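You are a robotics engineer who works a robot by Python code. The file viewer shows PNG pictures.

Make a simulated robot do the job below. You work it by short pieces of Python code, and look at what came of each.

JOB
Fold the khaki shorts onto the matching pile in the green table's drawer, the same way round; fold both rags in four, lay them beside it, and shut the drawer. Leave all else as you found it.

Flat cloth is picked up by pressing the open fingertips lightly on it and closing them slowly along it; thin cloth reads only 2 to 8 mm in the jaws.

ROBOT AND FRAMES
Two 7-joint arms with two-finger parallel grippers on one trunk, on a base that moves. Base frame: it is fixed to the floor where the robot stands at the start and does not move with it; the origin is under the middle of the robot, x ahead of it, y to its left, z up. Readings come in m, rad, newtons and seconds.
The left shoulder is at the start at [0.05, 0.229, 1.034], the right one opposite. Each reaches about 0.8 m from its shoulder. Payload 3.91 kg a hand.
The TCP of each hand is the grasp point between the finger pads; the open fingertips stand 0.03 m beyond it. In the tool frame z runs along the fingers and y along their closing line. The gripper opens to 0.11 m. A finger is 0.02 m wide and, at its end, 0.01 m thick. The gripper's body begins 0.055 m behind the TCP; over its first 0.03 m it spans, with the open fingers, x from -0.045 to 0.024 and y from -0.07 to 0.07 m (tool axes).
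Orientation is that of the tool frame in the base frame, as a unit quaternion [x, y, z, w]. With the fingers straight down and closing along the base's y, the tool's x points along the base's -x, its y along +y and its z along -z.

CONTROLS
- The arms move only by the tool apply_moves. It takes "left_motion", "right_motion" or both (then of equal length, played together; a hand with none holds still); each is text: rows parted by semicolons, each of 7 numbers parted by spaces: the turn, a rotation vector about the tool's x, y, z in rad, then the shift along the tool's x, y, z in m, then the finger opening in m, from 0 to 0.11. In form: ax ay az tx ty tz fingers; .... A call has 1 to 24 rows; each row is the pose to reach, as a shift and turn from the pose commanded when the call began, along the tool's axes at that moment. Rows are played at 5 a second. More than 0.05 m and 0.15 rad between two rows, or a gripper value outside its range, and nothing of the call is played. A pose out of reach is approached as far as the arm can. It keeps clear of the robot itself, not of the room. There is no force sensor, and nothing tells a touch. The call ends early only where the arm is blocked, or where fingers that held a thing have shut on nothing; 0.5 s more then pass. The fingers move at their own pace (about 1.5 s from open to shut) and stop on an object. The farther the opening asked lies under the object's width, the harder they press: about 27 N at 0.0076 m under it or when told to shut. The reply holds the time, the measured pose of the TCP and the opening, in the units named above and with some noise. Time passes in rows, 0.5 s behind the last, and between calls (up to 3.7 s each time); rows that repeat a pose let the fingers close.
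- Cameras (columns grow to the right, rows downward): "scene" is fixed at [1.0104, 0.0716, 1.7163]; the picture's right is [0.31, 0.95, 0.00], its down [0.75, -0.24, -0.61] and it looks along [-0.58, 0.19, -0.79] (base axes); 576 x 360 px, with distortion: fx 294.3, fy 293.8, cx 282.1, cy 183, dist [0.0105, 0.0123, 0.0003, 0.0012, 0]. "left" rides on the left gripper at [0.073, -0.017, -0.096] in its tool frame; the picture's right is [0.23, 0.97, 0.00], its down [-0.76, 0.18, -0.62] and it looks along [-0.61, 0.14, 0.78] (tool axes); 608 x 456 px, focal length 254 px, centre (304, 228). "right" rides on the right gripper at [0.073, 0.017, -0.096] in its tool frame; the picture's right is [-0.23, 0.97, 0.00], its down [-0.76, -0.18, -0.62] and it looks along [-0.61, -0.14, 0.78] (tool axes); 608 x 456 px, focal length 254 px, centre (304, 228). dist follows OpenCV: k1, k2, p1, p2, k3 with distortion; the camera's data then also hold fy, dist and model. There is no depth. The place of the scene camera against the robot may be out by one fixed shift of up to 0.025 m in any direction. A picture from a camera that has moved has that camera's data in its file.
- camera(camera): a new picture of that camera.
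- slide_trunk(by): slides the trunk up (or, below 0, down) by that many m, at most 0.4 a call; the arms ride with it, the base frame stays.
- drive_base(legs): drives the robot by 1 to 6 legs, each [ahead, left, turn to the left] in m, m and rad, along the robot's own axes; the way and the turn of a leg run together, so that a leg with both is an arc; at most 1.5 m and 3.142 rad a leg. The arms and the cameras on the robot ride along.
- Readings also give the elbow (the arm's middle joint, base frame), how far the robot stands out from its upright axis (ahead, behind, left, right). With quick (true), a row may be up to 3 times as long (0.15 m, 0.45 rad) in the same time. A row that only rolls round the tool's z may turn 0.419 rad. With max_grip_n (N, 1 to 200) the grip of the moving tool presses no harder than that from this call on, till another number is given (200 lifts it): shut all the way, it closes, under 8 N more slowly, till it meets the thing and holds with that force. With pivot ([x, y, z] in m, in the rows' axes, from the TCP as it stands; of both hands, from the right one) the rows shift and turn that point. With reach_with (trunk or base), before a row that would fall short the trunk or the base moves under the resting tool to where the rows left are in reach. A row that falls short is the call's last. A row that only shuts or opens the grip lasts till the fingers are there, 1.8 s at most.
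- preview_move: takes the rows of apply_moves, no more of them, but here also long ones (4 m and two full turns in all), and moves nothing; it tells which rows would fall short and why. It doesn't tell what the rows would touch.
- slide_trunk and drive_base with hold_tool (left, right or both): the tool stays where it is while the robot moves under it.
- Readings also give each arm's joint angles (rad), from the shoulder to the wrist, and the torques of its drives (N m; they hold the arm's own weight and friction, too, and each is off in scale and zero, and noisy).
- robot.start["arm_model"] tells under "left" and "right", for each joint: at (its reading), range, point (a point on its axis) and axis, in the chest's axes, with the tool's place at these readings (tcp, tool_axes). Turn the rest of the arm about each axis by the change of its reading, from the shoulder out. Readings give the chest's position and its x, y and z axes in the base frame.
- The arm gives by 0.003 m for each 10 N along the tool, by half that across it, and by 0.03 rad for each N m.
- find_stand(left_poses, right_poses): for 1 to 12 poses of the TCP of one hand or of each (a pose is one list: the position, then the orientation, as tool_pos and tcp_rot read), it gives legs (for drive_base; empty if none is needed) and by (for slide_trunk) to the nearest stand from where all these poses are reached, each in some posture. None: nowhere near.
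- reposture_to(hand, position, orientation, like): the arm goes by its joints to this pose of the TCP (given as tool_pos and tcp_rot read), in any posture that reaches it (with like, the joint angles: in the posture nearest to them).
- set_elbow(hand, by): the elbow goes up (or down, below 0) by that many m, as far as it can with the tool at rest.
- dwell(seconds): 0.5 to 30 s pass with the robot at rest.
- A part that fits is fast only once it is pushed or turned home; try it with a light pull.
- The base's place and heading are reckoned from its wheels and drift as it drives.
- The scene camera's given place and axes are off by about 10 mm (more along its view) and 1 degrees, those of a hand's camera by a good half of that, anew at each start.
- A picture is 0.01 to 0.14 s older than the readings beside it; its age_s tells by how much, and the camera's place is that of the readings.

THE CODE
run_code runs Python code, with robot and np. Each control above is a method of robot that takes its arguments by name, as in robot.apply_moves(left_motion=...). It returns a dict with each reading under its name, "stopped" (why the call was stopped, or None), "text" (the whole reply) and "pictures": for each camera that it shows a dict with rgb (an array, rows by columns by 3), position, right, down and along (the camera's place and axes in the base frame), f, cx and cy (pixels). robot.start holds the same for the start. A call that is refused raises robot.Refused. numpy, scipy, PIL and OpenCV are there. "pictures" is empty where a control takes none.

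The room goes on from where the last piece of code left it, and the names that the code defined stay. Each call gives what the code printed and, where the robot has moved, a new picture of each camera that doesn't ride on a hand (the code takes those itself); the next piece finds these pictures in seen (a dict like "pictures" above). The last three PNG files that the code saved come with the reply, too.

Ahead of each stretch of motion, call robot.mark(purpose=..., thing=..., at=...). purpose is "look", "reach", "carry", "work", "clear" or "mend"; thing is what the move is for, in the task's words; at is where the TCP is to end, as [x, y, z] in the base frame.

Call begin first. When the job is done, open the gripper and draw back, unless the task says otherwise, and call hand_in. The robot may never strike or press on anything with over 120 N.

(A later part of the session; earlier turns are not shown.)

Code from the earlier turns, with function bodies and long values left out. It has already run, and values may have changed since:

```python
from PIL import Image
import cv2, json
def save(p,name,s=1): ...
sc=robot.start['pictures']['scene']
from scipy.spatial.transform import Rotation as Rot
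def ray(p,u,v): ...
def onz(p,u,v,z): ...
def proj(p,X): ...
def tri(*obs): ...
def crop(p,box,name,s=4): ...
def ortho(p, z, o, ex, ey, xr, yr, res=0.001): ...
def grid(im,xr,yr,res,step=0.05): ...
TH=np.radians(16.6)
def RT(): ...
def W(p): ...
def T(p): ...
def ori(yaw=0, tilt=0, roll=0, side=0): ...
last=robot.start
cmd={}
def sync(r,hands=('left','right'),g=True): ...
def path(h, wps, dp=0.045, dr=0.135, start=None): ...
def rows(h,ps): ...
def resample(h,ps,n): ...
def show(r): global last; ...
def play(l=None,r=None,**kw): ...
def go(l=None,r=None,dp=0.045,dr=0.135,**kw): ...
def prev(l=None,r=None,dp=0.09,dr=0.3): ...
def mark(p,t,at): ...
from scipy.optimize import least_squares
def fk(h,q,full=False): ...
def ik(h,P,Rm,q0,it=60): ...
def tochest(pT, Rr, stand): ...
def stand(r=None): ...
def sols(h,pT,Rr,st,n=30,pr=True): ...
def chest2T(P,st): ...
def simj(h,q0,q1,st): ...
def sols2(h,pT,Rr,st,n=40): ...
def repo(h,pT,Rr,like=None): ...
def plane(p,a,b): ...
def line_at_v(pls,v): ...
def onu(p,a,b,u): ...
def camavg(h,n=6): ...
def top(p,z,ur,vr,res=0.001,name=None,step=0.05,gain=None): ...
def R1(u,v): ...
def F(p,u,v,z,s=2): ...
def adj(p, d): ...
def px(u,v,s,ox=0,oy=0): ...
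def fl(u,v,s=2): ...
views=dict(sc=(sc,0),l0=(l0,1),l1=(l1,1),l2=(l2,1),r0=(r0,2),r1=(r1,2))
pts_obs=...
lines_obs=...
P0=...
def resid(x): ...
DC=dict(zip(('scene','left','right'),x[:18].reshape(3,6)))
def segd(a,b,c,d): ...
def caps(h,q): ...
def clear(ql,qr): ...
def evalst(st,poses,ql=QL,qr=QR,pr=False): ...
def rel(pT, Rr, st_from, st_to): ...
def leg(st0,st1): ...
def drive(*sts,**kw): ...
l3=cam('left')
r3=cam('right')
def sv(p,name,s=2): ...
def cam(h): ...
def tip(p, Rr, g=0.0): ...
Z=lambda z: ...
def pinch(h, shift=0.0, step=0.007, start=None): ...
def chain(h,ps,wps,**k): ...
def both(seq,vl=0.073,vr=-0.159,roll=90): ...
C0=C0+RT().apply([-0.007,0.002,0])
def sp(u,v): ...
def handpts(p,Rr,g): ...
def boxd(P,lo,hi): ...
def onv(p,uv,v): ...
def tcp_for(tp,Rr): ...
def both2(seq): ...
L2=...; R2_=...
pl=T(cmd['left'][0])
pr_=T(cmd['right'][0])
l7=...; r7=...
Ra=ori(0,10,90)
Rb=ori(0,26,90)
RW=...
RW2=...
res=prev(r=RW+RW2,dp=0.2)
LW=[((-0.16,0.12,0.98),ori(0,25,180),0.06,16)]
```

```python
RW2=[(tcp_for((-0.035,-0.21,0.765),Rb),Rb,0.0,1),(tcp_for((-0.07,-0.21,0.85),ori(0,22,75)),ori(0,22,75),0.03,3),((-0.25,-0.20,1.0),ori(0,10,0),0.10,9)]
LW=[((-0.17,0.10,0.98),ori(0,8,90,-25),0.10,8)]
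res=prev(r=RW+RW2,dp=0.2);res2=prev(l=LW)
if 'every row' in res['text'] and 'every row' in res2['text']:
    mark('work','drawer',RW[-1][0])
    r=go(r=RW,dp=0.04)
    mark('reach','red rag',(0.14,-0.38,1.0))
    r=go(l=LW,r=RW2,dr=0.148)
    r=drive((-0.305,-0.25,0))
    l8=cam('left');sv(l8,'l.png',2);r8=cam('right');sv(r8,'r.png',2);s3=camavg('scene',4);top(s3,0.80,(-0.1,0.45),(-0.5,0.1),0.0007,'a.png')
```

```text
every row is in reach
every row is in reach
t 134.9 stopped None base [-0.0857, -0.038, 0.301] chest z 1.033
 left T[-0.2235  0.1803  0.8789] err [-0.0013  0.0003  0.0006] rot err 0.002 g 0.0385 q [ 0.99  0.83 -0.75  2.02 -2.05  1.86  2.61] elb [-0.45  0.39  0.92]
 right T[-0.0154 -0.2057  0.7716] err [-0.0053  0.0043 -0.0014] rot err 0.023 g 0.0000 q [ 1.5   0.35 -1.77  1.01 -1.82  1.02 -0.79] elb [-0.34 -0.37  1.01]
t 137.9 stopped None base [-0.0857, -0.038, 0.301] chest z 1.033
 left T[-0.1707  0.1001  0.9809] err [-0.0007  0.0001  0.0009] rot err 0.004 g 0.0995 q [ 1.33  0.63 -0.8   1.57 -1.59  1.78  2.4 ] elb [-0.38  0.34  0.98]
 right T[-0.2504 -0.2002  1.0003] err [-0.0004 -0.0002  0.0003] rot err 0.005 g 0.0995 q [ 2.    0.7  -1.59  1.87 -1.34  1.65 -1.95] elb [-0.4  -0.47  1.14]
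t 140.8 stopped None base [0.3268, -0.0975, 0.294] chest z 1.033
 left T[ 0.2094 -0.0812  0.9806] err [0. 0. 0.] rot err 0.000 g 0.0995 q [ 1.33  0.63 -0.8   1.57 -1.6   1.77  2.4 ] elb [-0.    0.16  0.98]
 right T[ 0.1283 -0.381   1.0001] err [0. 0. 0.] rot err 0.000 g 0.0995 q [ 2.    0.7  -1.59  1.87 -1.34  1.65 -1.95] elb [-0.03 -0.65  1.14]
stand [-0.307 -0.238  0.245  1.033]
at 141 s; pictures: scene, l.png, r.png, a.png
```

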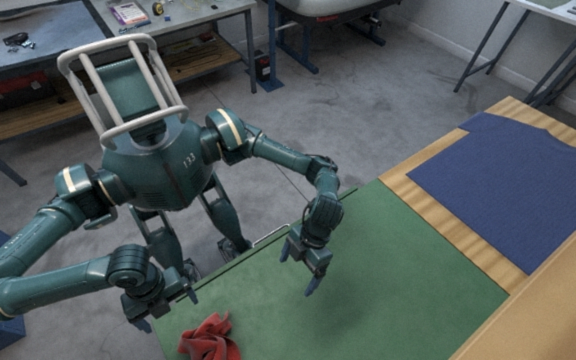

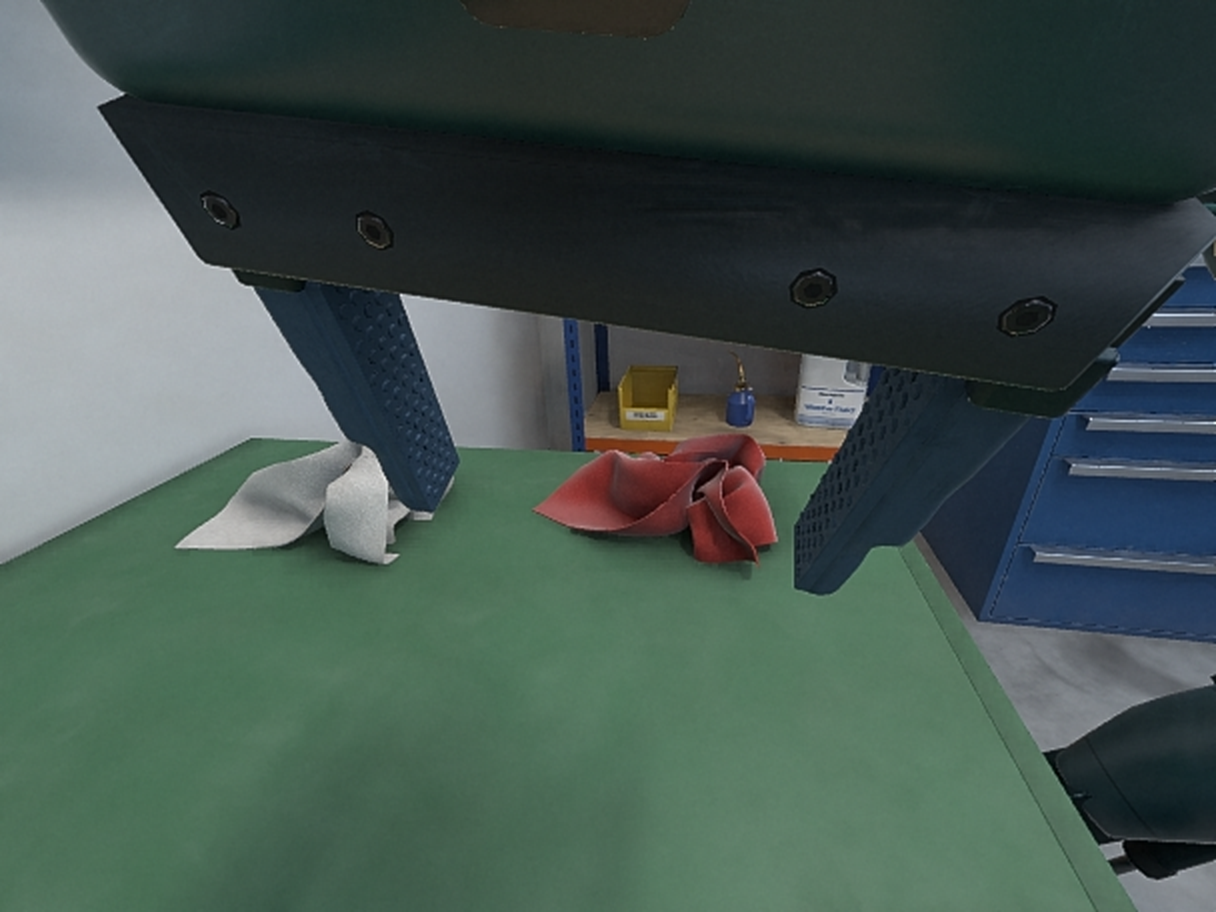

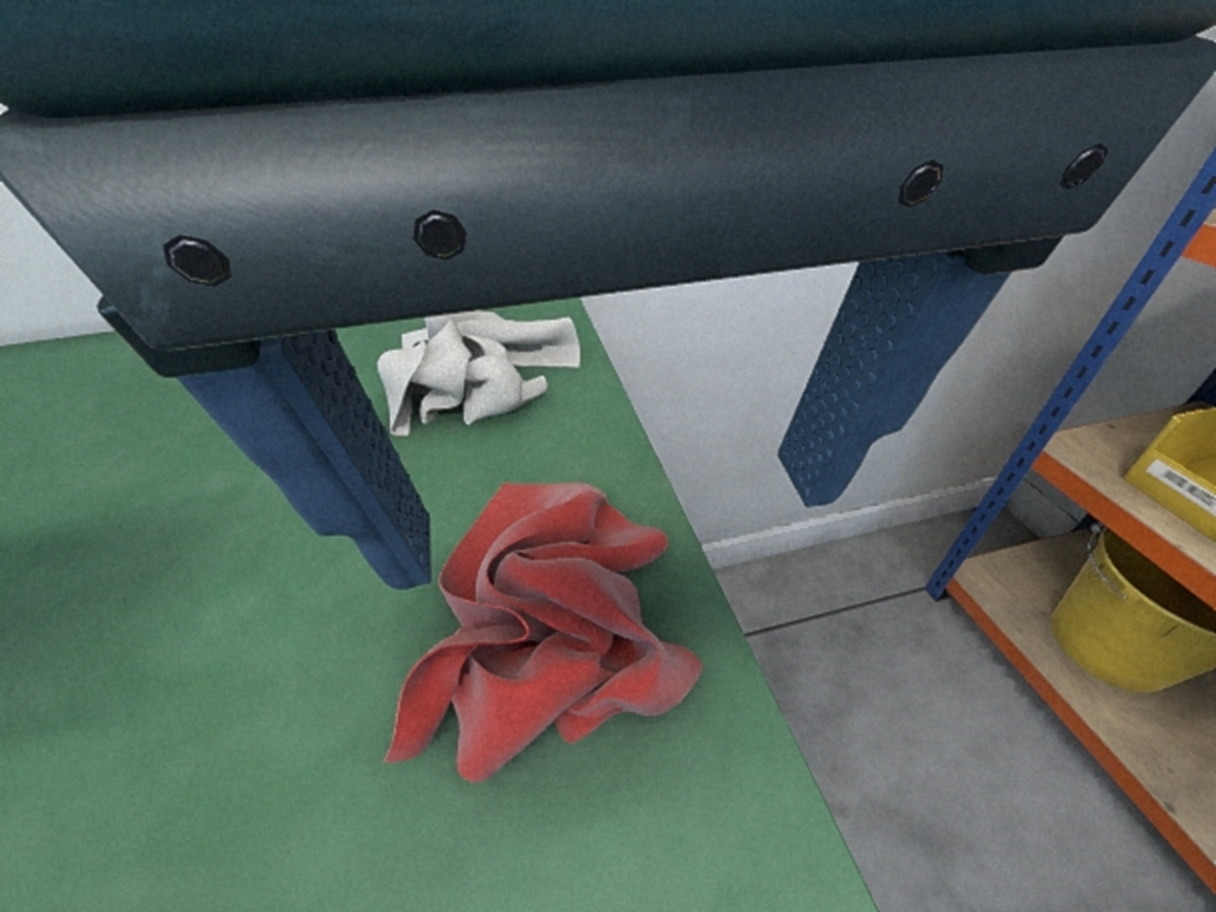

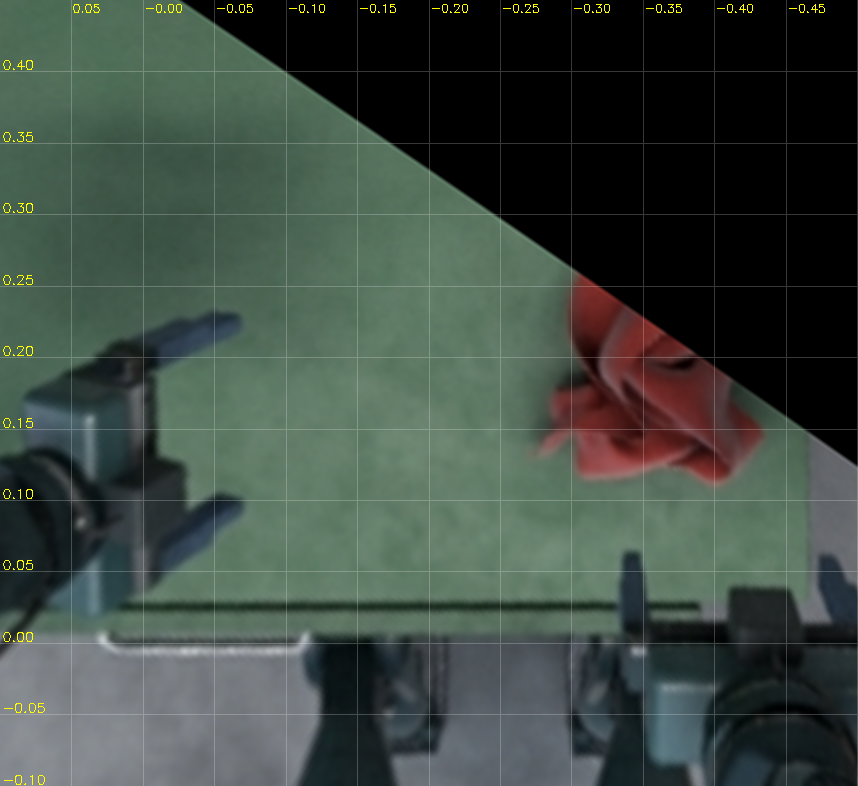

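```python
l8=camavg('left',5);r8=camavg('right',8)
def zoom(p,box,name,s=3,gain=(0,1)):
    # box in the 2x upright picture; output pixel = s*(x-box0)
    im=Image.fromarray(np.clip((p['rgb'][::-1,::-1].astype(float)-gain[0])*gain[1],0,255).astype(np.uint8)).resize((1216,912),Image.LANCZOS).crop(box)
    im=np.array(im.resize((im.width*s,im.height*s),Image.BICUBIC))
    for x in range((box[0]//50+1)*50,box[2],50): cv2.line(im,((x-box[0])*s,0),((x-box[0])*s,12),(255,255,0),1);cv2.putText(im,str(x),((x-box[0])*s+2,24),0,0.5,(255,255,0),1)
    for y in range((box[1]//50+1)*50,box[3],50): cv2.line(im,(0,(y-box[1])*s),(12,(y-box[1])*s),(255,255,0),1);cv2.putText(im,str(y),(14,(y-box[1])*s+5),0,0.5,(255,255,0),1)
    Image.fromarray(im).save(name)
zoom(r8,(360,460,730,800),'a.png',3,(10,1.4));zoom(l8,(510,410,800,590),'b.png',5,(10,1.5));zoom(r8,(360,290,610,450),'c.png',5)
print('right edge',F(r8,580,298,0.798),F(r8,876,908,0.798),'far',F(r8,0,346,0.798),'L: far corner',F(l8,251,438,0.798),'front edge',F(l8,1098,905,0.798),F(l8,900,548,0.798))
for n,a,b in (('A',(533,510),(504,483)),('B',(759,561),(385,762)),('w1',(175,547),(402,335)),('w2',(398,556),(393,434))):
    X,e=tri((l8,*fl(*a)),(r8,*fl(*b)));print(n,T(X),np.round(e,4))
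```

```text
right edge [ 0.6496 -0.4522  0.798 ] [ 0.049  -0.4662  0.798 ] far [0.7315 0.2438 0.798 ] L: far corner [ 0.7217 -0.4406  0.798 ] front edge [ 0.0315 -0.1006  0.798 ] [ 0.0346 -0.3206  0.798 ]
A [ 0.3306 -0.3342  0.7999] [0.0034 0.0034]
B [ 0.1437 -0.2678  0.8148] [0.0015 0.0015]
w1 [ 0.6025 -0.2373  0.801 ] [0.0029 0.0029]
w2 [ 0.4067 -0.2464  0.8077] [0.0034 0.0034]
at 141 s; pictures: a.png, b.png, c.png
```

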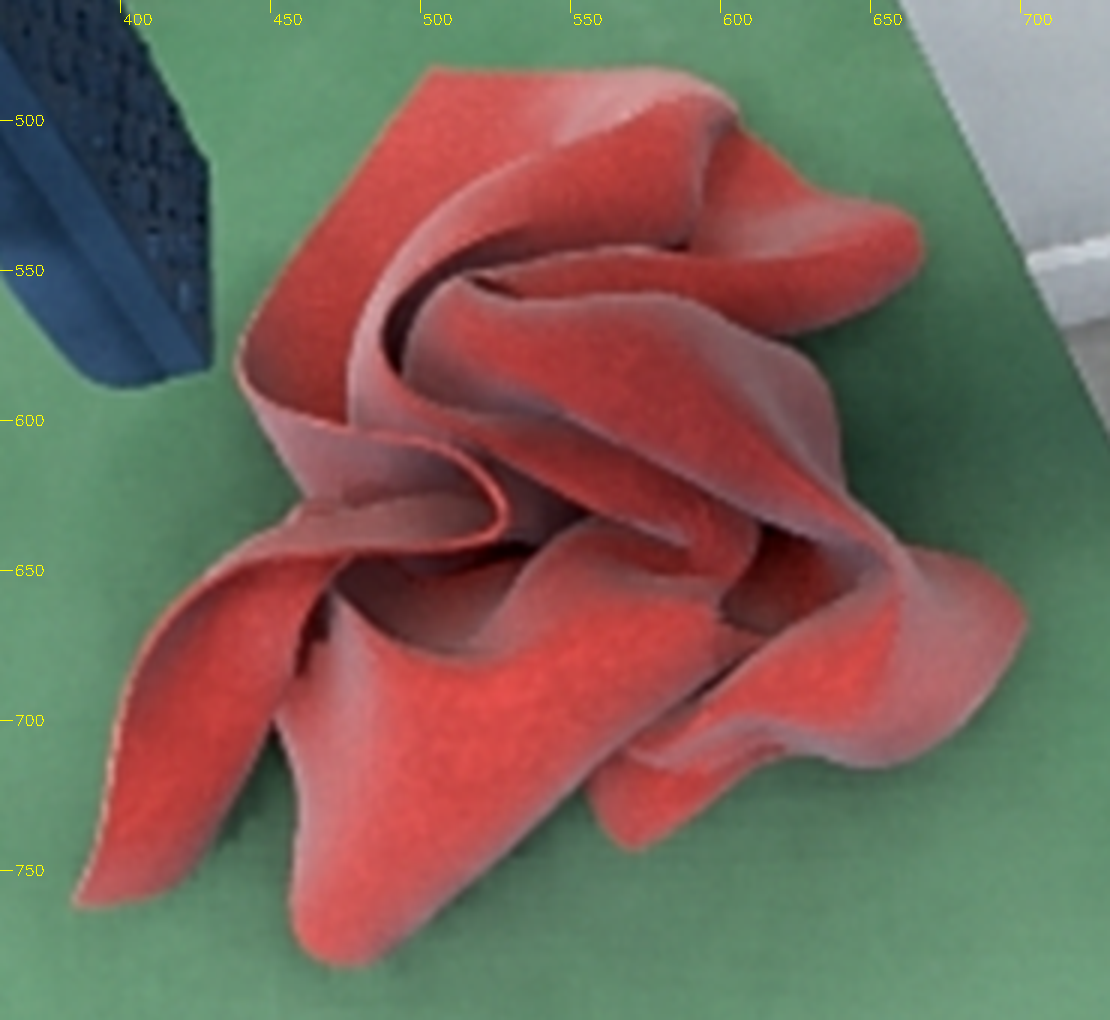

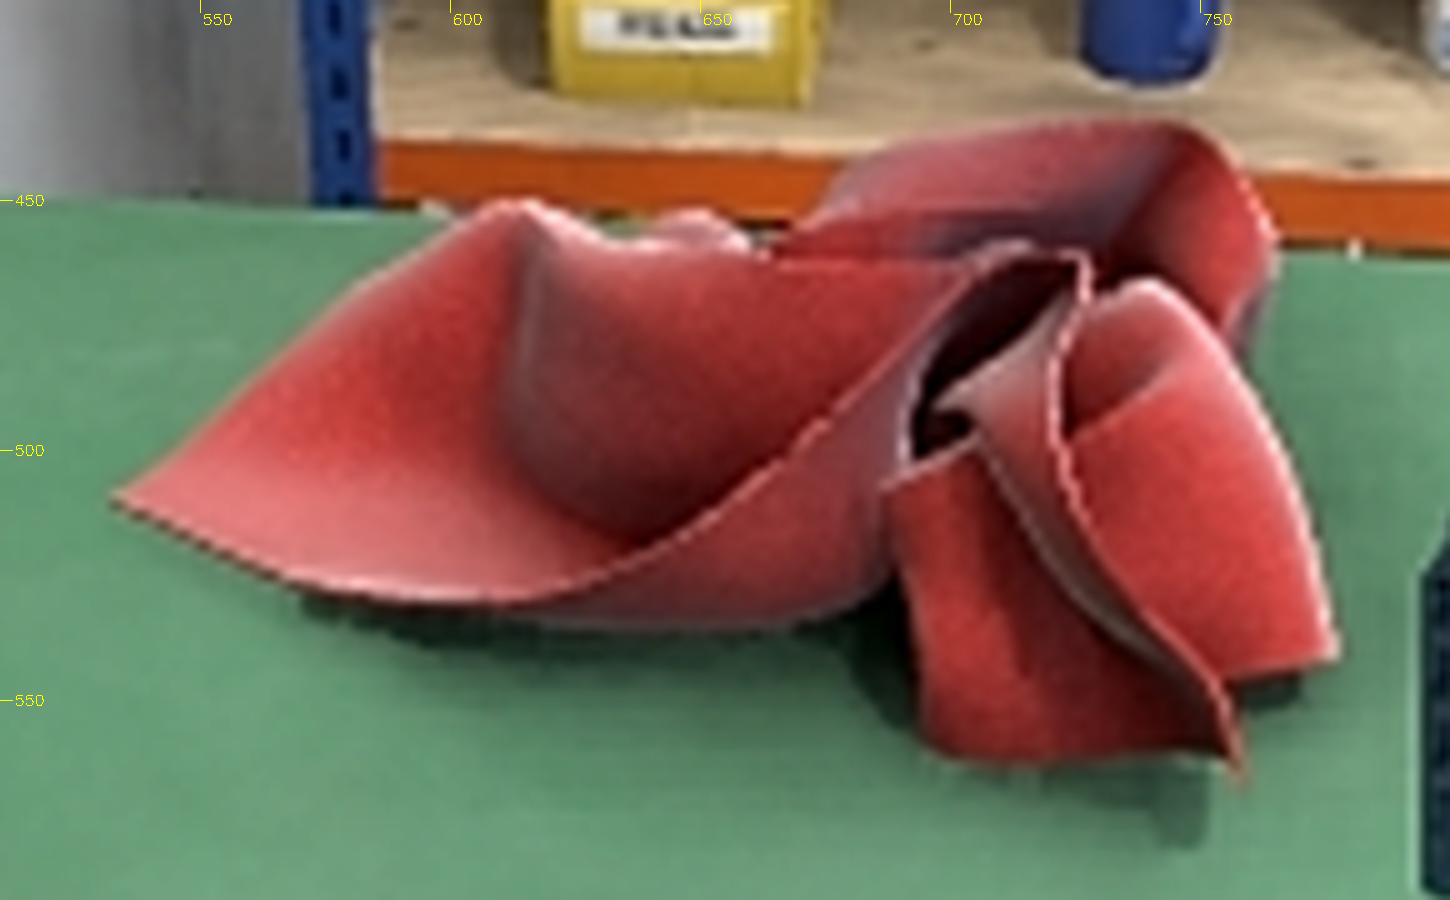

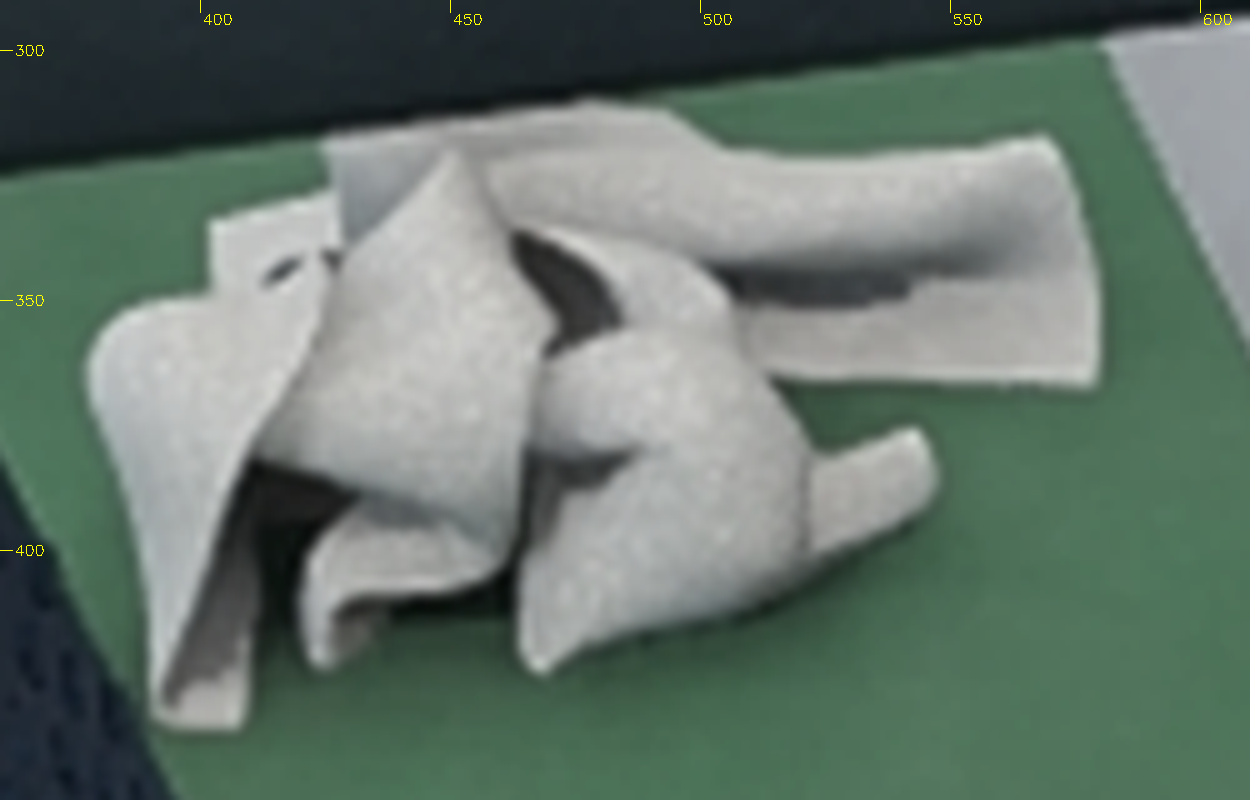

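```python
def rereg(pairs):
    # pairs: (seen in the present table frame, true table coordinates); None = free coordinate
    global TH,C0
    def f(x):
        c,s=np.cos(x[2]),np.sin(x[2]);o=[]
        for a,b in pairs:
            d=np.array(a[:2])-x[:2];t=np.array([c*d[0]+s*d[1],-s*d[0]+c*d[1]])
            o+=[t[i]-b[i] for i in (0,1) if b[i] is not None]
        return np.r_[o,x[2]*0.03]
    x=least_squares(f,np.zeros(3)).x;print('rereg',x[:2],np.degrees(x[2]),np.round(f(x),4))
    C0=W((x[0],x[1],0));TH=TH+x[2]
rereg([(F(r8,580,298,0.798),(None,-0.465)),(F(r8,876,908,0.798),(None,-0.465)),(F(l8,1098,905,0.798),(0.027,None)),(F(l8,900,548,0.798),(0.027,None)),(F(r8,0,346,0.798),(0.718,None))])
def curve3(pa,A,pb,B):
    B=np.array(B,float);Bd=np.concatenate([np.linspace(B[i],B[i+1],20) for i in range(len(B)-1)]);out=[]
    for a in A:
        rs=[tri((pa,*fl(*a)),(pb,*fl(*b))) for b in Bd];k=int(np.argmin([r[1][0] for r in rs]));out.append(T(rs[k][0]));print(a,Bd[k].round(),out[-1],round(rs[k][1][0],4))
    return np.array(out)
print('edge near B');e1=curve3(l8,[(759,561),(753,546),(740,530),(727,515),(721,495)],r8,[(385,762),(394,740),(400,700),(412,668),(437,644),(462,628)])
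print('edge near A');e2=curve3(l8,[(533,510),(560,523),(590,530),(620,528),(650,514)],r8,[(504,483),(480,515),(458,548),(440,578),(447,595)])
print('A other edge');e3=curve3(l8,[(555,495),(580,468),(610,451)],r8,[(504,483),(550,484),(585,484),(603,495)])
print('A single view',F(r8,504,483,0.80),F(l8,533,510,0.80))
print('B-C edge',F(l8,720,561,0.802),F(l8,697,558,0.802),'crease',F(r8,420,757,0.802),F(r8,445,715,0.802),'next lobe',F(r8,462,770,0.803),F(r8,455,700,0.83))
print(stand())
```

```text
rereg [0.0081 0.0035] 0.38975375850448085 [ 0.0049 -0.0049 -0.0043 -0.0027  0.007   0.0002]
edge near B
(759, 561) [385. 762.] [ 0.1337 -0.2722  0.8148] 0.0015
(753, 546) [390. 750.] [ 0.1367 -0.2771  0.8226] 0.0
(740, 530) [397. 719.] [ 0.146  -0.2824  0.8315] 0.0002
(727, 515) [404. 690.] [ 0.1552 -0.2873  0.8398] 0.0001
(721, 495) [415. 665.] [ 0.1599 -0.2952  0.8509] 0.0001
edge near A
(533, 510) [498. 491.] [ 0.3162 -0.3349  0.8004] 0.0001
(560, 523) [474. 524.] [ 0.2866 -0.3164  0.8018] 0.0
(590, 530) [454. 554.] [ 0.2582 -0.3032  0.8066] 0.0001
(620, 528) [441. 581.] [ 0.2328 -0.2971  0.8148] 0.0001
(650, 514) [447. 595.] [ 0.2116 -0.3035  0.8262] 0.0012
A other edge
(555, 495) [603. 495.] [ 0.3229 -0.418   0.7665] 0.0004
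(580, 468) [598. 492.] [ 0.2914 -0.409   0.8047] 0.0
(610, 451) [603. 495.] [ 0.262  -0.4071  0.828 ] 0.0026
A single view [ 0.3248 -0.3403  0.8   ] [ 0.3164 -0.3354  0.8   ]
B-C edge [ 0.1575 -0.2842  0.802 ] [ 0.174  -0.2853  0.802 ] crease [ 0.1386 -0.285   0.802 ] [ 0.1561 -0.297   0.802 ] next lobe [ 0.1274 -0.3056  0.803 ] [ 0.1493 -0.3088  0.83  ]
(np.float64(-0.3168808706231676), np.float64(-0.2397002665791257), np.float64(-0.14479458165827871), 1.0326)
at 141 s; pictures: none, as the robot has not moved
```

```python
def up(p,X): 
    uv=proj(p,X);return np.stack([(608-0.5-uv[:,0])*2,(456-0.5-uv[:,1])*2],1)
def fing(h,p,r=None):
    r=r or last;g=r[h+'_gripper_width'];P=np.array(r[h+'_tool_pos']);Rr=Rot.from_quat(r[h+'_tcp_rot'])
    return up(p,P+Rr.apply([(x,s*g/2,0.03) for s in (1,-1) for x in (0.01,-0.01)]))
for h,p in (('left',l8),('right',r8)):
    f=fing(h,p);print(h,f.round())
    im=np.array(Image.fromarray(np.clip(p['rgb'][::-1,::-1]*1.5,0,255).astype(np.uint8)).resize((1216,912),Image.LANCZOS))
    for x,y in f: cv2.circle(im,(int(round(x)),int(round(y))),2,(255,255,0),-1)
    Image.fromarray(im).crop((350,400,900,620)).resize((1650,660),Image.BICUBIC).save(h+'.png')
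```

```text
left [[422. 518.]
 [450. 465.]
 [771. 593.]
 [773. 528.]]
right [[431. 584.]
 [431. 519.]
 [792. 513.]
 [764. 458.]]
at 141 s; pictures: left.png, right.png
```

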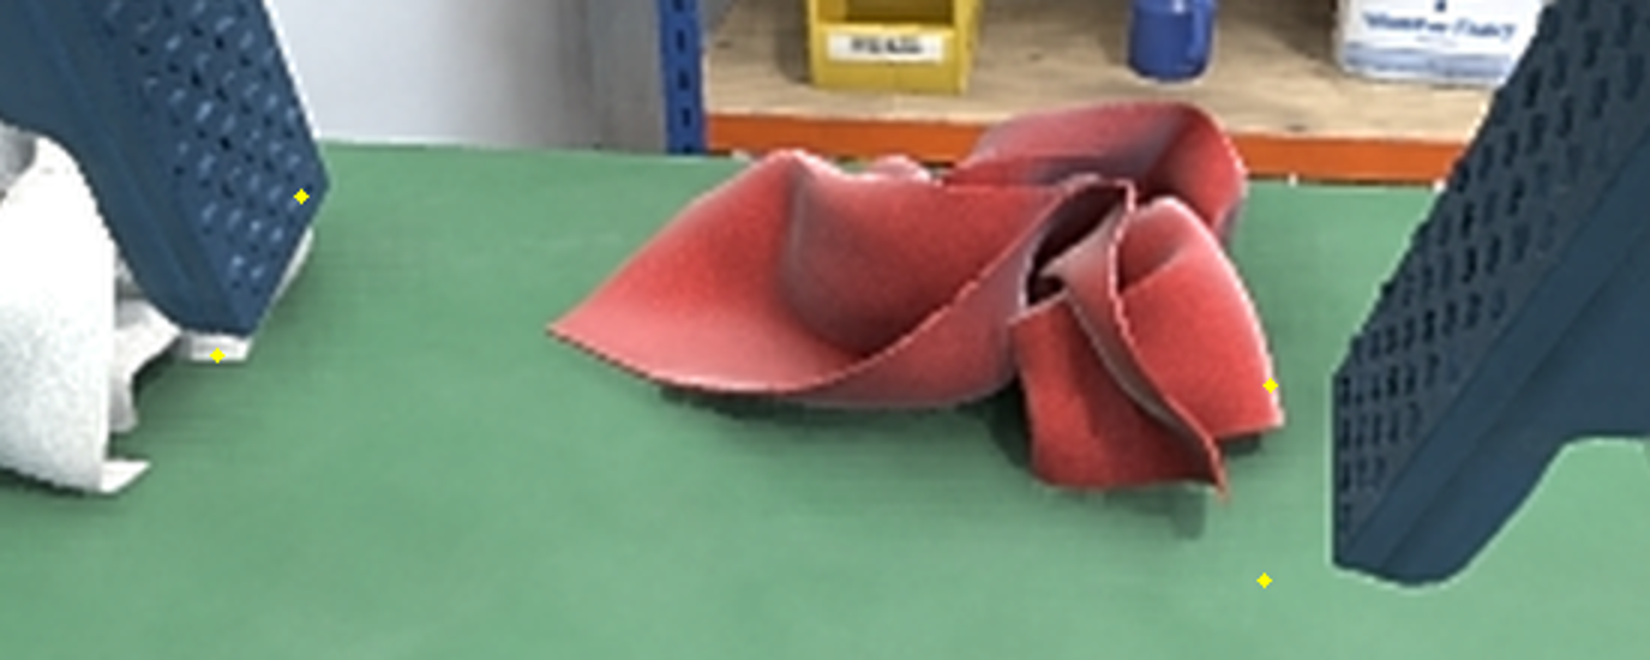

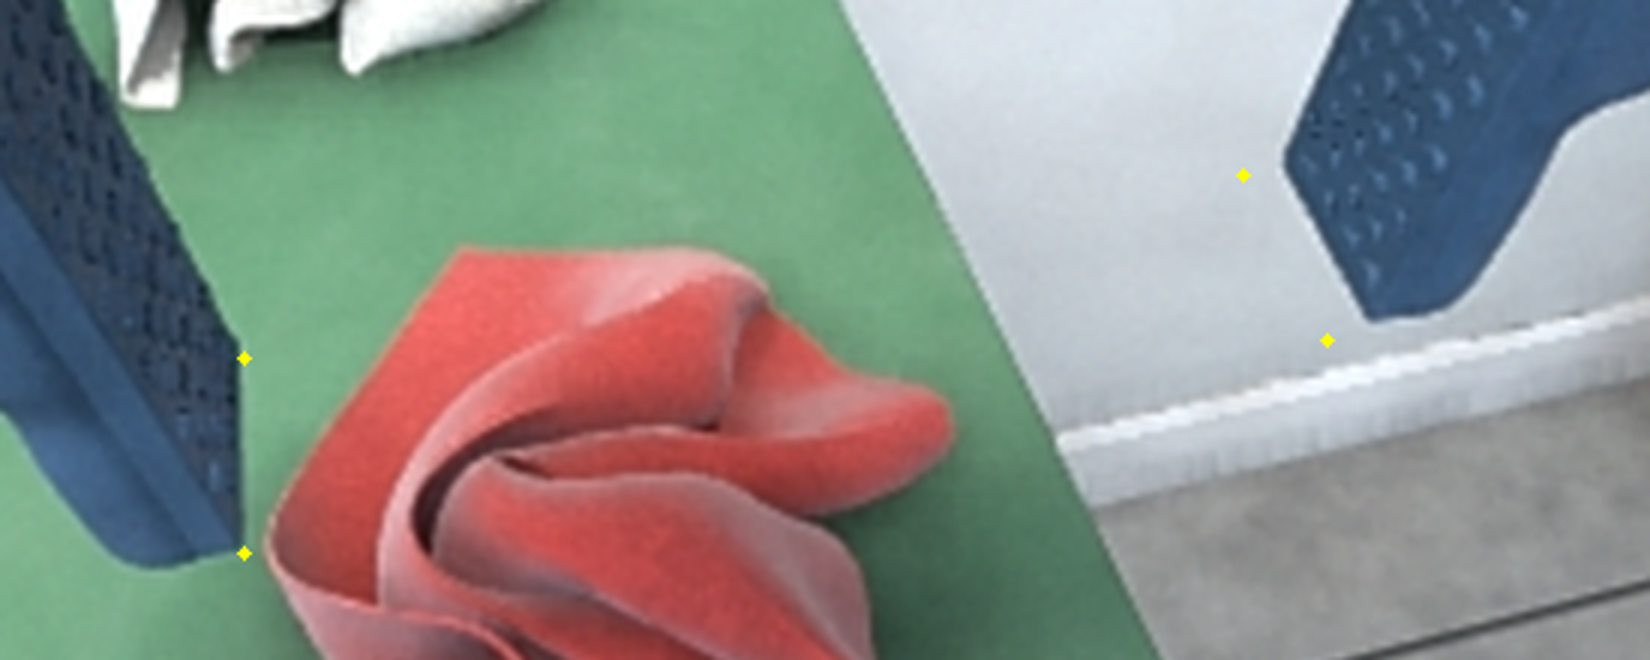

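```python
TH0=np.radians(16.6);C00=np.array([0.565,0.217,0.])
def W0(p,o=(0,0,0)):
    return Rot.from_euler('z',TH0+o[2]).apply(np.array(p,float))+C00+np.array([o[0],o[1],0])
DC0={k:v.copy() for k,v in DC.items()};hidx={'scene':0,'left':1,'right':2}
def raw(p,h):
    M=np.array([p['right'],p['down'],p['along']]).T@Rot.from_rotvec(DC0[h][3:]).as_matrix().T
    q=dict(p);q['right'],q['down'],q['along']=M.T;q['position']=p['position']-M@DC0[h][:3];return q
V2=dict({k:(p,i,0) for k,(p,i) in views.items()},l3=(raw(l3,'left'),1,1),r3=(raw(r3,'right'),2,1),l8=(raw(l8,'left'),1,2),r8=(raw(r8,'right'),2,2))
PO=pts_obs+[('hLi','r3',fl(849,693)),('hRi','r3',fl(941,642)),('cr','r3',fl(703,493)),('hRR','r3',fl(1203,489)),('wC','r3',fl(597,392)),('wC','l3',fl(977,623)),('wC','sc',px(1168,810,4,130,150)),('cLf','l3',fl(547,472)),('cRf','l8',fl(251,438)),
('A','l8',fl(533,510)),('A','r8',fl(504,483)),('B','l8',fl(759,565)),('B','r8',fl(385,762)),('w1','l8',fl(175,547)),('w1','r8',fl(402,334)),('w1','r1',fl(565,405)),('A','r1',fl(655,478)),('B','r1',fl(641,574))]
LO_=lines_obs+[('right','r8',fl(580,298)),('right','r8',fl(876,908)),('edge','l8',fl(1098,905)),('edge','l8',fl(900,548)),('far','r8',fl(0,346)),('far','l8',fl(0,565)),('right','l8',fl(560,450)),('far','l3',fl(1210,535)),('left','l3',fl(491,905)),('left','r3',fl(222,905)),('far','r1',fl(352,412)),('far','r3',fl(440,367))]
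FT=[(h,p,Rot.from_quat(last[h+'_tcp_rot']),np.array(last[h+'_tool_pos']),o) for h,p,o in (('left','l8',[(432,511),(459,462),(794,589),(795,523)]),('right','r8',[(430,583),(430,515),(807,506),(778,452)]))]
nm=sorted({o[0] for o in PO});P1=dict(P0,wC=(0.516,0.097,0.802),cLf=(0.718,0.43,0.798),A=(0.32,-0.338,0.8),B=(0.133,-0.272,0.815),w1=(0.595,-0.245,0.8))
def resid2(x):
    D=x[:18].reshape(3,6);ue,ze,ub,zb,yw,uf,vr,vl,dg,dz=x[18:28];S=np.r_[np.zeros(3),x[28:34]].reshape(3,3);P=dict(zip(nm,x[34:].reshape(-1,3)));out=[]
    V={k:adj(p,D[i]) for k,(p,i,s) in V2.items()};SS={k:S[s] for k,(p,i,s) in V2.items()}
    for n,k,uv in PO: out+=list((proj(V[k],W0(P[n],SS[k]))[0]-uv)/(1.2 if n[0]!='g' else 1.5))
    for n,k,uv in LO_:
        a,b={'edge':((ue,0,ze),(ue,1,ze)),'bar':((ub,0,zb),(ub,1,zb)),'far':((uf,0,ze),(uf,1,ze)),'right':((0,vr,ze),(1,vr,ze)),'left':((0,vl,ze),(1,vl,ze))}[n]
        o,d=ray(V[k],*uv);A=W0(a,SS[k]);e=W0(b,SS[k])-A;nn=np.cross(A-o,e);nn/=np.linalg.norm(nn);out.append(nn@d*254/1.0)
    for n,(u,v) in dict(cR=(ue,vr),cL=(ue,vl),cRf=(uf,vr),cLf=(uf,vl)).items(): out+=list((P[n]-[u,v,ze])/0.001)
    for n in ('hRR','hRi','hLi','hLL','cr','wC','A','w1'): out.append((P[n][2]-ze-0.003)/0.002)
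    for n in ('gR','gL','gB'): out.append(P[n][2]/0.004)
    for n in ('fL','fR'): out.append((P[n][2]-zb)/0.001)
    for h,k,Rr,p,o in FT:
        X=p+Rr.apply([(xx,s*(0.0995+dg)/2,0.03+dz) for s in (1,-1) for xx in (0.01,-0.01)]);out+=list((up(V[k],X)-np.array(o)).ravel()/2/0.8)
    out+=[(ze-0.798)/0.002,dg/0.003,dz/0.001,yw/0.001]
    out+=list(D[0]/np.array([.02,.02,.02,.015,.015,.015]))+list(D[1]/np.array([.004]*3+[.01]*3))+list(D[2]/np.array([.004]*3+[.01]*3))
    return np.array(out)
x0=np.r_[DC0['scene'],DC0['left'],DC0['right'],0.027,0.798,0.014,0.699,0,0.718,-0.465,0.43,0,0,np.zeros(6),np.array([P1[n] for n in nm]).ravel()]
sol=least_squares(resid2,x0,loss='soft_l1');x=sol.x
print(x[:18].reshape(3,6),x[18:28],x[28:34]);print(dict(zip(nm,x[34:].reshape(-1,3).round(4).tolist())));print(np.round(resid2(x),1))
```

```text
[[ 0.0057  0.028   0.0027 -0.0089  0.004   0.0022]
 [ 0.0035 -0.     -0.0005  0.0048 -0.0118 -0.0027]
 [ 0.003  -0.0045  0.0042  0.004   0.0044 -0.0095]] [ 0.0288  0.7951  0.0166  0.6943  0.      0.7226 -0.4662  0.4369  0.0028 -0.0002] [-0.0057 -0.0093 -0.0037 -0.0083  0.0039  0.0199]
{'A': [0.3219, -0.3414, 0.798], 'B': [0.1369, -0.2703, 0.8106], 'cL': [0.0288, 0.437, 0.7953], 'cLf': [0.7226, 0.4368, 0.7952], 'cR': [0.0287, -0.4661, 0.7949], 'cRf': [0.7225, -0.4662, 0.7949], 'cr': [0.2882, 0.1002, 0.797], 'fL': [0.0563, 0.0637, 0.6943], 'fR': [0.0529, -0.0982, 0.6953], 'gB': [0.6584, -0.4279, -0.0], 'gL': [0.0644, 0.3992, -0.0009], 'gR': [0.0636, -0.4277, -0.0011], 'hLL': [0.1014, 0.4222, 0.7998], 'hLi': [0.0997, 0.1335, 0.7978], 'hRR': [0.1014, -0.2177, 0.8007], 'hRi': [0.0988, 0.0651, 0.7987], 'w1': [0.596, -0.2503, 0.7985], 'wC': [0.5171, 0.0994, 0.7979]}
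[-0.2 -0.4 -0.2 -0.2  0.   1.  -0.1  0.  -0.3  0.4  0.7  0.2  0.6 -0.1 -0.2  0.9 -0.1 -0.2 -0.2  0.1  0.4 -0.2  0.5  0.3 -0.   0.7 -0.1 -0.1 -0.1
 -0.4 -0.9 -0.2  0.   1.2 -0.4  0.5  0.6 -2.   0.2  1.2 -1.   0.3 -1.2 -0.7  0.5  0.2  0.7  0.3 -1.3  1.3  0.3 -1.   0.  -0.3 -0.1  0.3 -0.1  0.2
  0.1 -0.2 -0.7  0.2  0.1 -0.7 -0.6 -0.4  0.2  0.7 -0.3 -0.4  0.2 -0.3  0.1  0.4  0.3  0.4 -0.1 -0.7  0.2 -0.  -0.3 -0.5  0.3  0.2 -0.1 -0.7 -0.2
 -0.1  0.3  0.4  0.5  1.4 -1.3 -0.   0.   0.3  0.2 -0.7 -0.4  0.1 -0.5 -0.1  0.2  0.2 -0.2  0.4 -0.2  0.2 -0.9  0.3 -0.3  0.2  0.  -1.   0.6 -0.1
  0.4 -1.2 -0.1  0.3  0.1  0.8 -0.   0.1 -0.3  0.   0.1  0.2 -0.1  0.  -0.2  0.  -0.1  0.1  1.3  0.3 -0.2  0.8 -0.6 -0.1 -0.1  0.2 -0.3 -0.2 -0.
 -0.   1.  -0.3  1.   0.1 -1.7  0.1 -0.2 -0.6  0.7  0.1 -0.5 -0.2  0.1  0.3  0.5 -0.5 -0.1 -1.4  0.9 -0.2  0.   0.3  1.4  0.1 -0.6  0.3  0.1  0.9
 -0.  -0.1  0.5 -1.2 -0.3  0.8 -1.1  1.1  0.4  0.4 -0.9]
at 141 s; pictures: none, as the robot has not moved
```

```python
l8r,r8r=raw(l8,'left'),raw(r8,'right')
DC=dict(zip(('scene','left','right'),x[:18].reshape(3,6).copy()))
TH=TH0;C0=C00.copy();S_=adj(sc,DC['scene'])
SCT=dict(position=T(S_['position']),**{k:RT().inv().apply(S_[k]) for k in ('right','down','along')})
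TH=TH0+x[33];C0=C00+np.array([x[31],x[32],0])
l8=adj(l8r,DC['left']);r8=adj(r8r,DC['right'])
print('edge near B');e1=curve3(l8,[(759,564),(753,546),(740,530),(727,515),(721,495)],r8,[(385,762),(394,740),(400,700),(412,668),(437,644),(462,628)])
print('edge near A');e2=curve3(l8,[(533,510),(560,523),(590,530),(620,528)],r8,[(504,483),(480,515),(458,548),(440,578),(447,595)])
print('A',F(r8,504,483,0.798),'A other edge',F(r8,530,483,0.802),F(r8,550,484,0.81))
print('crease',F(r8,420,757,0.80),F(r8,445,715,0.80),'next lobe',F(r8,462,770,0.80),F(r8,455,700,0.83),'bottom',F(l8,720,561,0.799),F(l8,697,558,0.799))
print(stand())
top(r8,0.80,(0.08,0.38),(-0.47,-0.2),0.0003,'a.png',0.02)
```

```text
edge near B
(759, 564) [385. 762.] [ 0.1369 -0.2703  0.8117] 0.0002
(753, 546) [393. 742.] [ 0.1409 -0.2768  0.8214] 0.0001
(740, 530) [398. 711.] [ 0.1503 -0.2815  0.8309] 0.0002
(727, 515) [407. 681.] [ 0.1594 -0.2873  0.8387] 0.0001
(721, 495) [423. 658.] [ 0.1638 -0.2972  0.8487] 0.0
edge near A
(533, 510) [501. 486.] [ 0.3205 -0.3391  0.7984] 0.0001
(560, 523) [478. 518.] [ 0.2908 -0.3196  0.7999] 0.0002
(590, 530) [458. 548.] [ 0.2626 -0.306   0.8049] 0.0002
(620, 528) [443. 573.] [ 0.2372 -0.2982  0.8141] 0.0002
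A [ 0.3239 -0.3413  0.798 ] A other edge [ 0.3141 -0.361   0.802 ] [ 0.3007 -0.3753  0.81  ]
crease [ 0.1397 -0.2832  0.8   ] [ 0.1569 -0.2955  0.8   ] next lobe [ 0.1285 -0.3034  0.8   ] [ 0.149  -0.3075  0.83  ] bottom [ 0.1616 -0.2868  0.799 ] [ 0.1782 -0.2882  0.799 ]
(np.float64(-0.31599889411407983), np.float64(-0.23323759679396586), np.float64(-0.8972916204494163), 1.0326)
at 141 s; pictures: a.png
```

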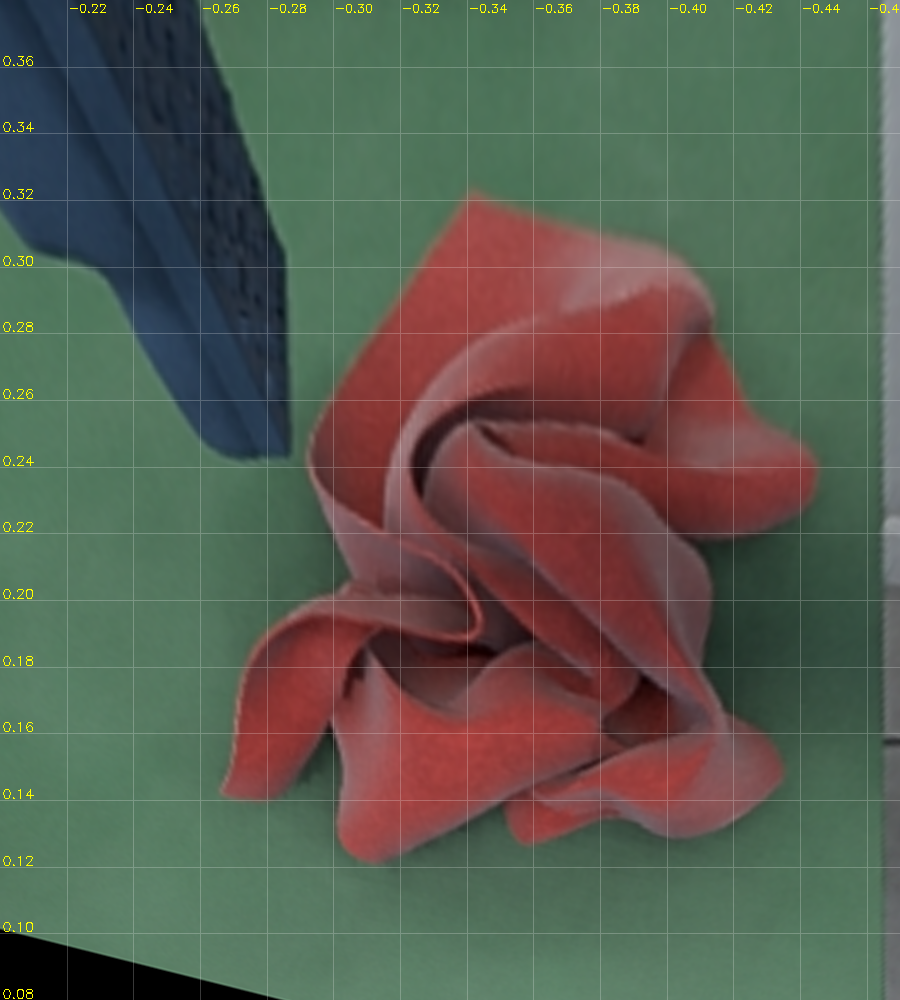

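```python
st=stand()
RB=ori(-30,18,0);RA=ori(-26,0,0)
pB=tip((0.145,-0.279,0.805),RB);pA=tip((0.303,-0.339,0.80),RA)
print(evalst(st,[((pB,RB),(pA,RA))],np.array([1.5,0.5,-1.4,1.6,1.2,-1.4,0.8]),np.array(last['right_joint angles']),True))
hov=np.array([0.12,-0.19,0.96])
ql,e=ik('left',*tochest(hov,RB,st),[1.5,0.5,-1.3,1.7,1.2,-1.5,1.0]);print(ql,e)
simj('left',last['left_joint angles'],ql,st)
q0=np.array(last['left_joint angles'])
print([np.round(clear(q0*(1-s)+ql*s,last['right_joint angles']),2) for s in np.linspace(0,1,9)])
```

```text
[ 1.44  0.24 -1.47  1.7   1.2  -1.47  0.94] [ 1.61  0.12 -1.74  0.71 -1.42  1.49 -2.12] err 0.000 0.000 arm 0.048 torso 0.198
0.04839006012425983
[ 1.5946  0.4932 -1.2401  1.9234  1.458  -1.6921  0.8928] 1.1434539349786158e-06
0.00 tcp [ 0.2035 -0.084   0.9802] tip [ 0.2069 -0.0967  0.9533] elbow [-0.0049  0.1614  0.9832]
0.12 tcp [ 0.1744 -0.1844  1.0466] tip [ 0.175  -0.2091  1.0296] elbow [-0.0004  0.1564  0.9903]
0.25 tcp [ 0.1464 -0.2398  1.1367] tip [ 0.1444 -0.2696  1.1335] elbow [0.0037 0.1513 0.9977]
0.38 tcp [ 0.1503 -0.2541  1.2152] tip [ 0.151  -0.2827  1.2244] elbow [0.0075 0.1462 1.0052]
0.50 tcp [ 0.1893 -0.2507  1.247 ] tip [ 0.1984 -0.2755  1.2613] elbow [0.011  0.1411 1.013 ]
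0.62 tcp [ 0.2349 -0.2493  1.2143] tip [ 0.2536 -0.2708  1.2238] elbow [0.0141 0.136  1.021 ]
0.75 tcp [ 0.2475 -0.2499  1.1288] tip [ 0.2706 -0.2687  1.1253] elbow [0.0169 0.1308 1.0291]
0.88 tcp [ 0.2049 -0.2354  1.0285] tip [ 0.2238 -0.2494  1.0099] elbow [0.0193 0.1257 1.0374]
1.00 tcp [ 0.12 -0.19  0.96] tip [ 0.128  -0.1946  0.9315] elbow [0.0213 0.1206 1.0458]
[array([0.21, 0.2 ]), array([0.1, 0.2]), array([0.05, 0.2 ]), array([0.06, 0.2 ]), array([0.1, 0.2]), array([0.08, 0.2 ]), array([0.07, 0.2 ]), array([0.02, 0.2 ]), array([0.05, 0.19])]
at 141 s; pictures: none, as the robot has not moved
```

```python
RB=ori(-30,33,180);RA=ori(-33,0,0)
gB=np.array([0.146,-0.279,0]);gA=np.array([0.300,-0.352,0])
print(evalst(st,[((tip(gB+Z(0.805),RB),RB),(tip(gA+Z(0.798),RA),RA))],np.array([1.3,0.4,-1.2,1.6,-1.9,1.4,0.5]),np.array(last['right_joint angles']),True))
LW=[((0.12,-0.17,0.93),ori(-50,28,110),0.05,7),(tip(gB+Z(0.865)+[-0.025,0.015,0],RB),RB,0.028,7)]
RW=[((0.27,-0.38,0.96),ori(-20,3,0),0.05,7),(tip(gA+Z(0.835),RA),RA,0.034,7)]
res=prev(l=LW,r=RW);print(len(path('left',LW,dr=0.148)))
pl_=path('left',LW,dr=0.148);pr2=resample('right',path('right',RW,dr=0.148),len(pl_))
w=evalst(st,[((T(a[0]),a[1]),(T(b[0]),b[1])) for a,b in list(zip(pl_,pr2))[1::2]],np.array(last['left_joint angles']),np.array(last['right_joint angles']),True)
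```

```text
[ 1.25  0.33 -1.37  1.92 -2.31  1.45  1.01] [ 1.61  0.16 -1.75  0.77 -1.42  1.48 -1.99] err 0.000 0.000 arm 0.051 torso 0.166
0.0514740506070678
every row is in reach
16
[ 1.3   0.63 -0.83  1.69 -1.64  1.75  2.24] [ 1.97  0.63 -1.63  1.71 -1.36  1.64 -1.97] err 0.000 0.000 arm 0.179 torso 0.233
[ 1.28  0.63 -0.86  1.81 -1.69  1.71  2.08] [ 1.93  0.55 -1.65  1.52 -1.37  1.64 -2.  ] err 0.000 0.000 arm 0.143 torso 0.270
[ 1.26  0.62 -0.89  1.92 -1.75  1.68  1.91] [ 1.89  0.45 -1.67  1.3  -1.38  1.64 -2.05] err 0.000 0.000 arm 0.129 torso 0.247
[ 1.25  0.62 -0.94  2.02 -1.82  1.64  1.75] [ 1.85  0.33 -1.69  1.04 -1.38  1.65 -2.11] err 0.000 0.000 arm 0.133 torso 0.216
[ 1.26  0.57 -1.01  2.07 -1.9   1.62  1.58] [ 1.81  0.3  -1.7   0.99 -1.38  1.62 -2.07] err 0.000 0.000 arm 0.114 torso 0.191
[ 1.3   0.5  -1.1   2.07 -1.99  1.62  1.41] [ 1.76  0.26 -1.72  0.93 -1.39  1.59 -2.04] err 0.000 0.000 arm 0.103 torso 0.173
[ 1.33  0.43 -1.2   2.06 -2.08  1.6   1.24] [ 1.72  0.22 -1.73  0.86 -1.39  1.57 -2.01] err 0.000 0.000 arm 0.090 torso 0.156
[ 1.37  0.36 -1.29  2.04 -2.17  1.57  1.07] [ 1.67  0.16 -1.73  0.77 -1.4   1.54 -1.99] err 0.000 0.000 arm 0.087 torso 0.141
at 141 s; pictures: scene
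```

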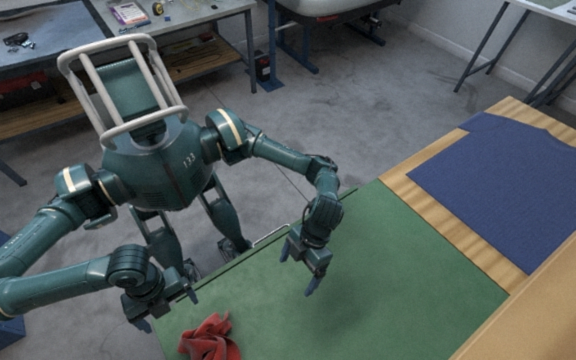

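```python
mark('reach','red rag',tip(gB+Z(0.805),RB))
r=go(l=LW,r=RW,dr=0.148)
l9=cam('left');r9=cam('right')
def ann(h,p,name,marks=(),s=2):
    im=np.array(Image.fromarray(np.clip(p['rgb'][::-1,::-1]*1.25,0,255).astype(np.uint8)).resize((1216,912),Image.LANCZOS))
    for X in marks:
        x,y=up(p,W(X))[0]
        if abs(x)<3000 and abs(y)<3000: cv2.circle(im,(int(round(x)),int(round(y))),3,(255,255,0),-1)
    Image.fromarray(im).save(name)
def pads(c,Rr,g):
    M=(RT().inv()*Rr).as_matrix();y=M[:,1];x=np.cross(y,[0,0,-1]);x/=np.linalg.norm(x)
    return [np.array(c)+s*g/2*y+t*0.01*x for s in (1,-1) for t in (1,-1)]
ann('left',l9,'l.png',pads(gB+Z(0.808),RB,0.028)+list(e1));ann('right',r9,'r.png',pads(gA+Z(0.80),RA,0.034))
```

```text
t 145.1 stopped None base [0.3272, -0.0976, 0.294] chest z 1.033
 left T[ 0.1145 -0.2603  0.8955] err [ 0.0004 -0.0003 -0.0001] rot err 0.006 g 0.0285 q [ 1.36  0.37 -1.3   2.05 -2.17  1.56  1.06] elb [0.03 0.08 0.98]
 right T[ 0.2993 -0.3519  0.8653] err [-0.0007  0.0001  0.0003] rot err 0.002 g 0.0344 q [ 1.66  0.16 -1.7   0.77 -1.43  1.56 -1.98] elb [ 0.04 -0.5   1.06]
at 145 s; pictures: scene, l.png, r.png
```

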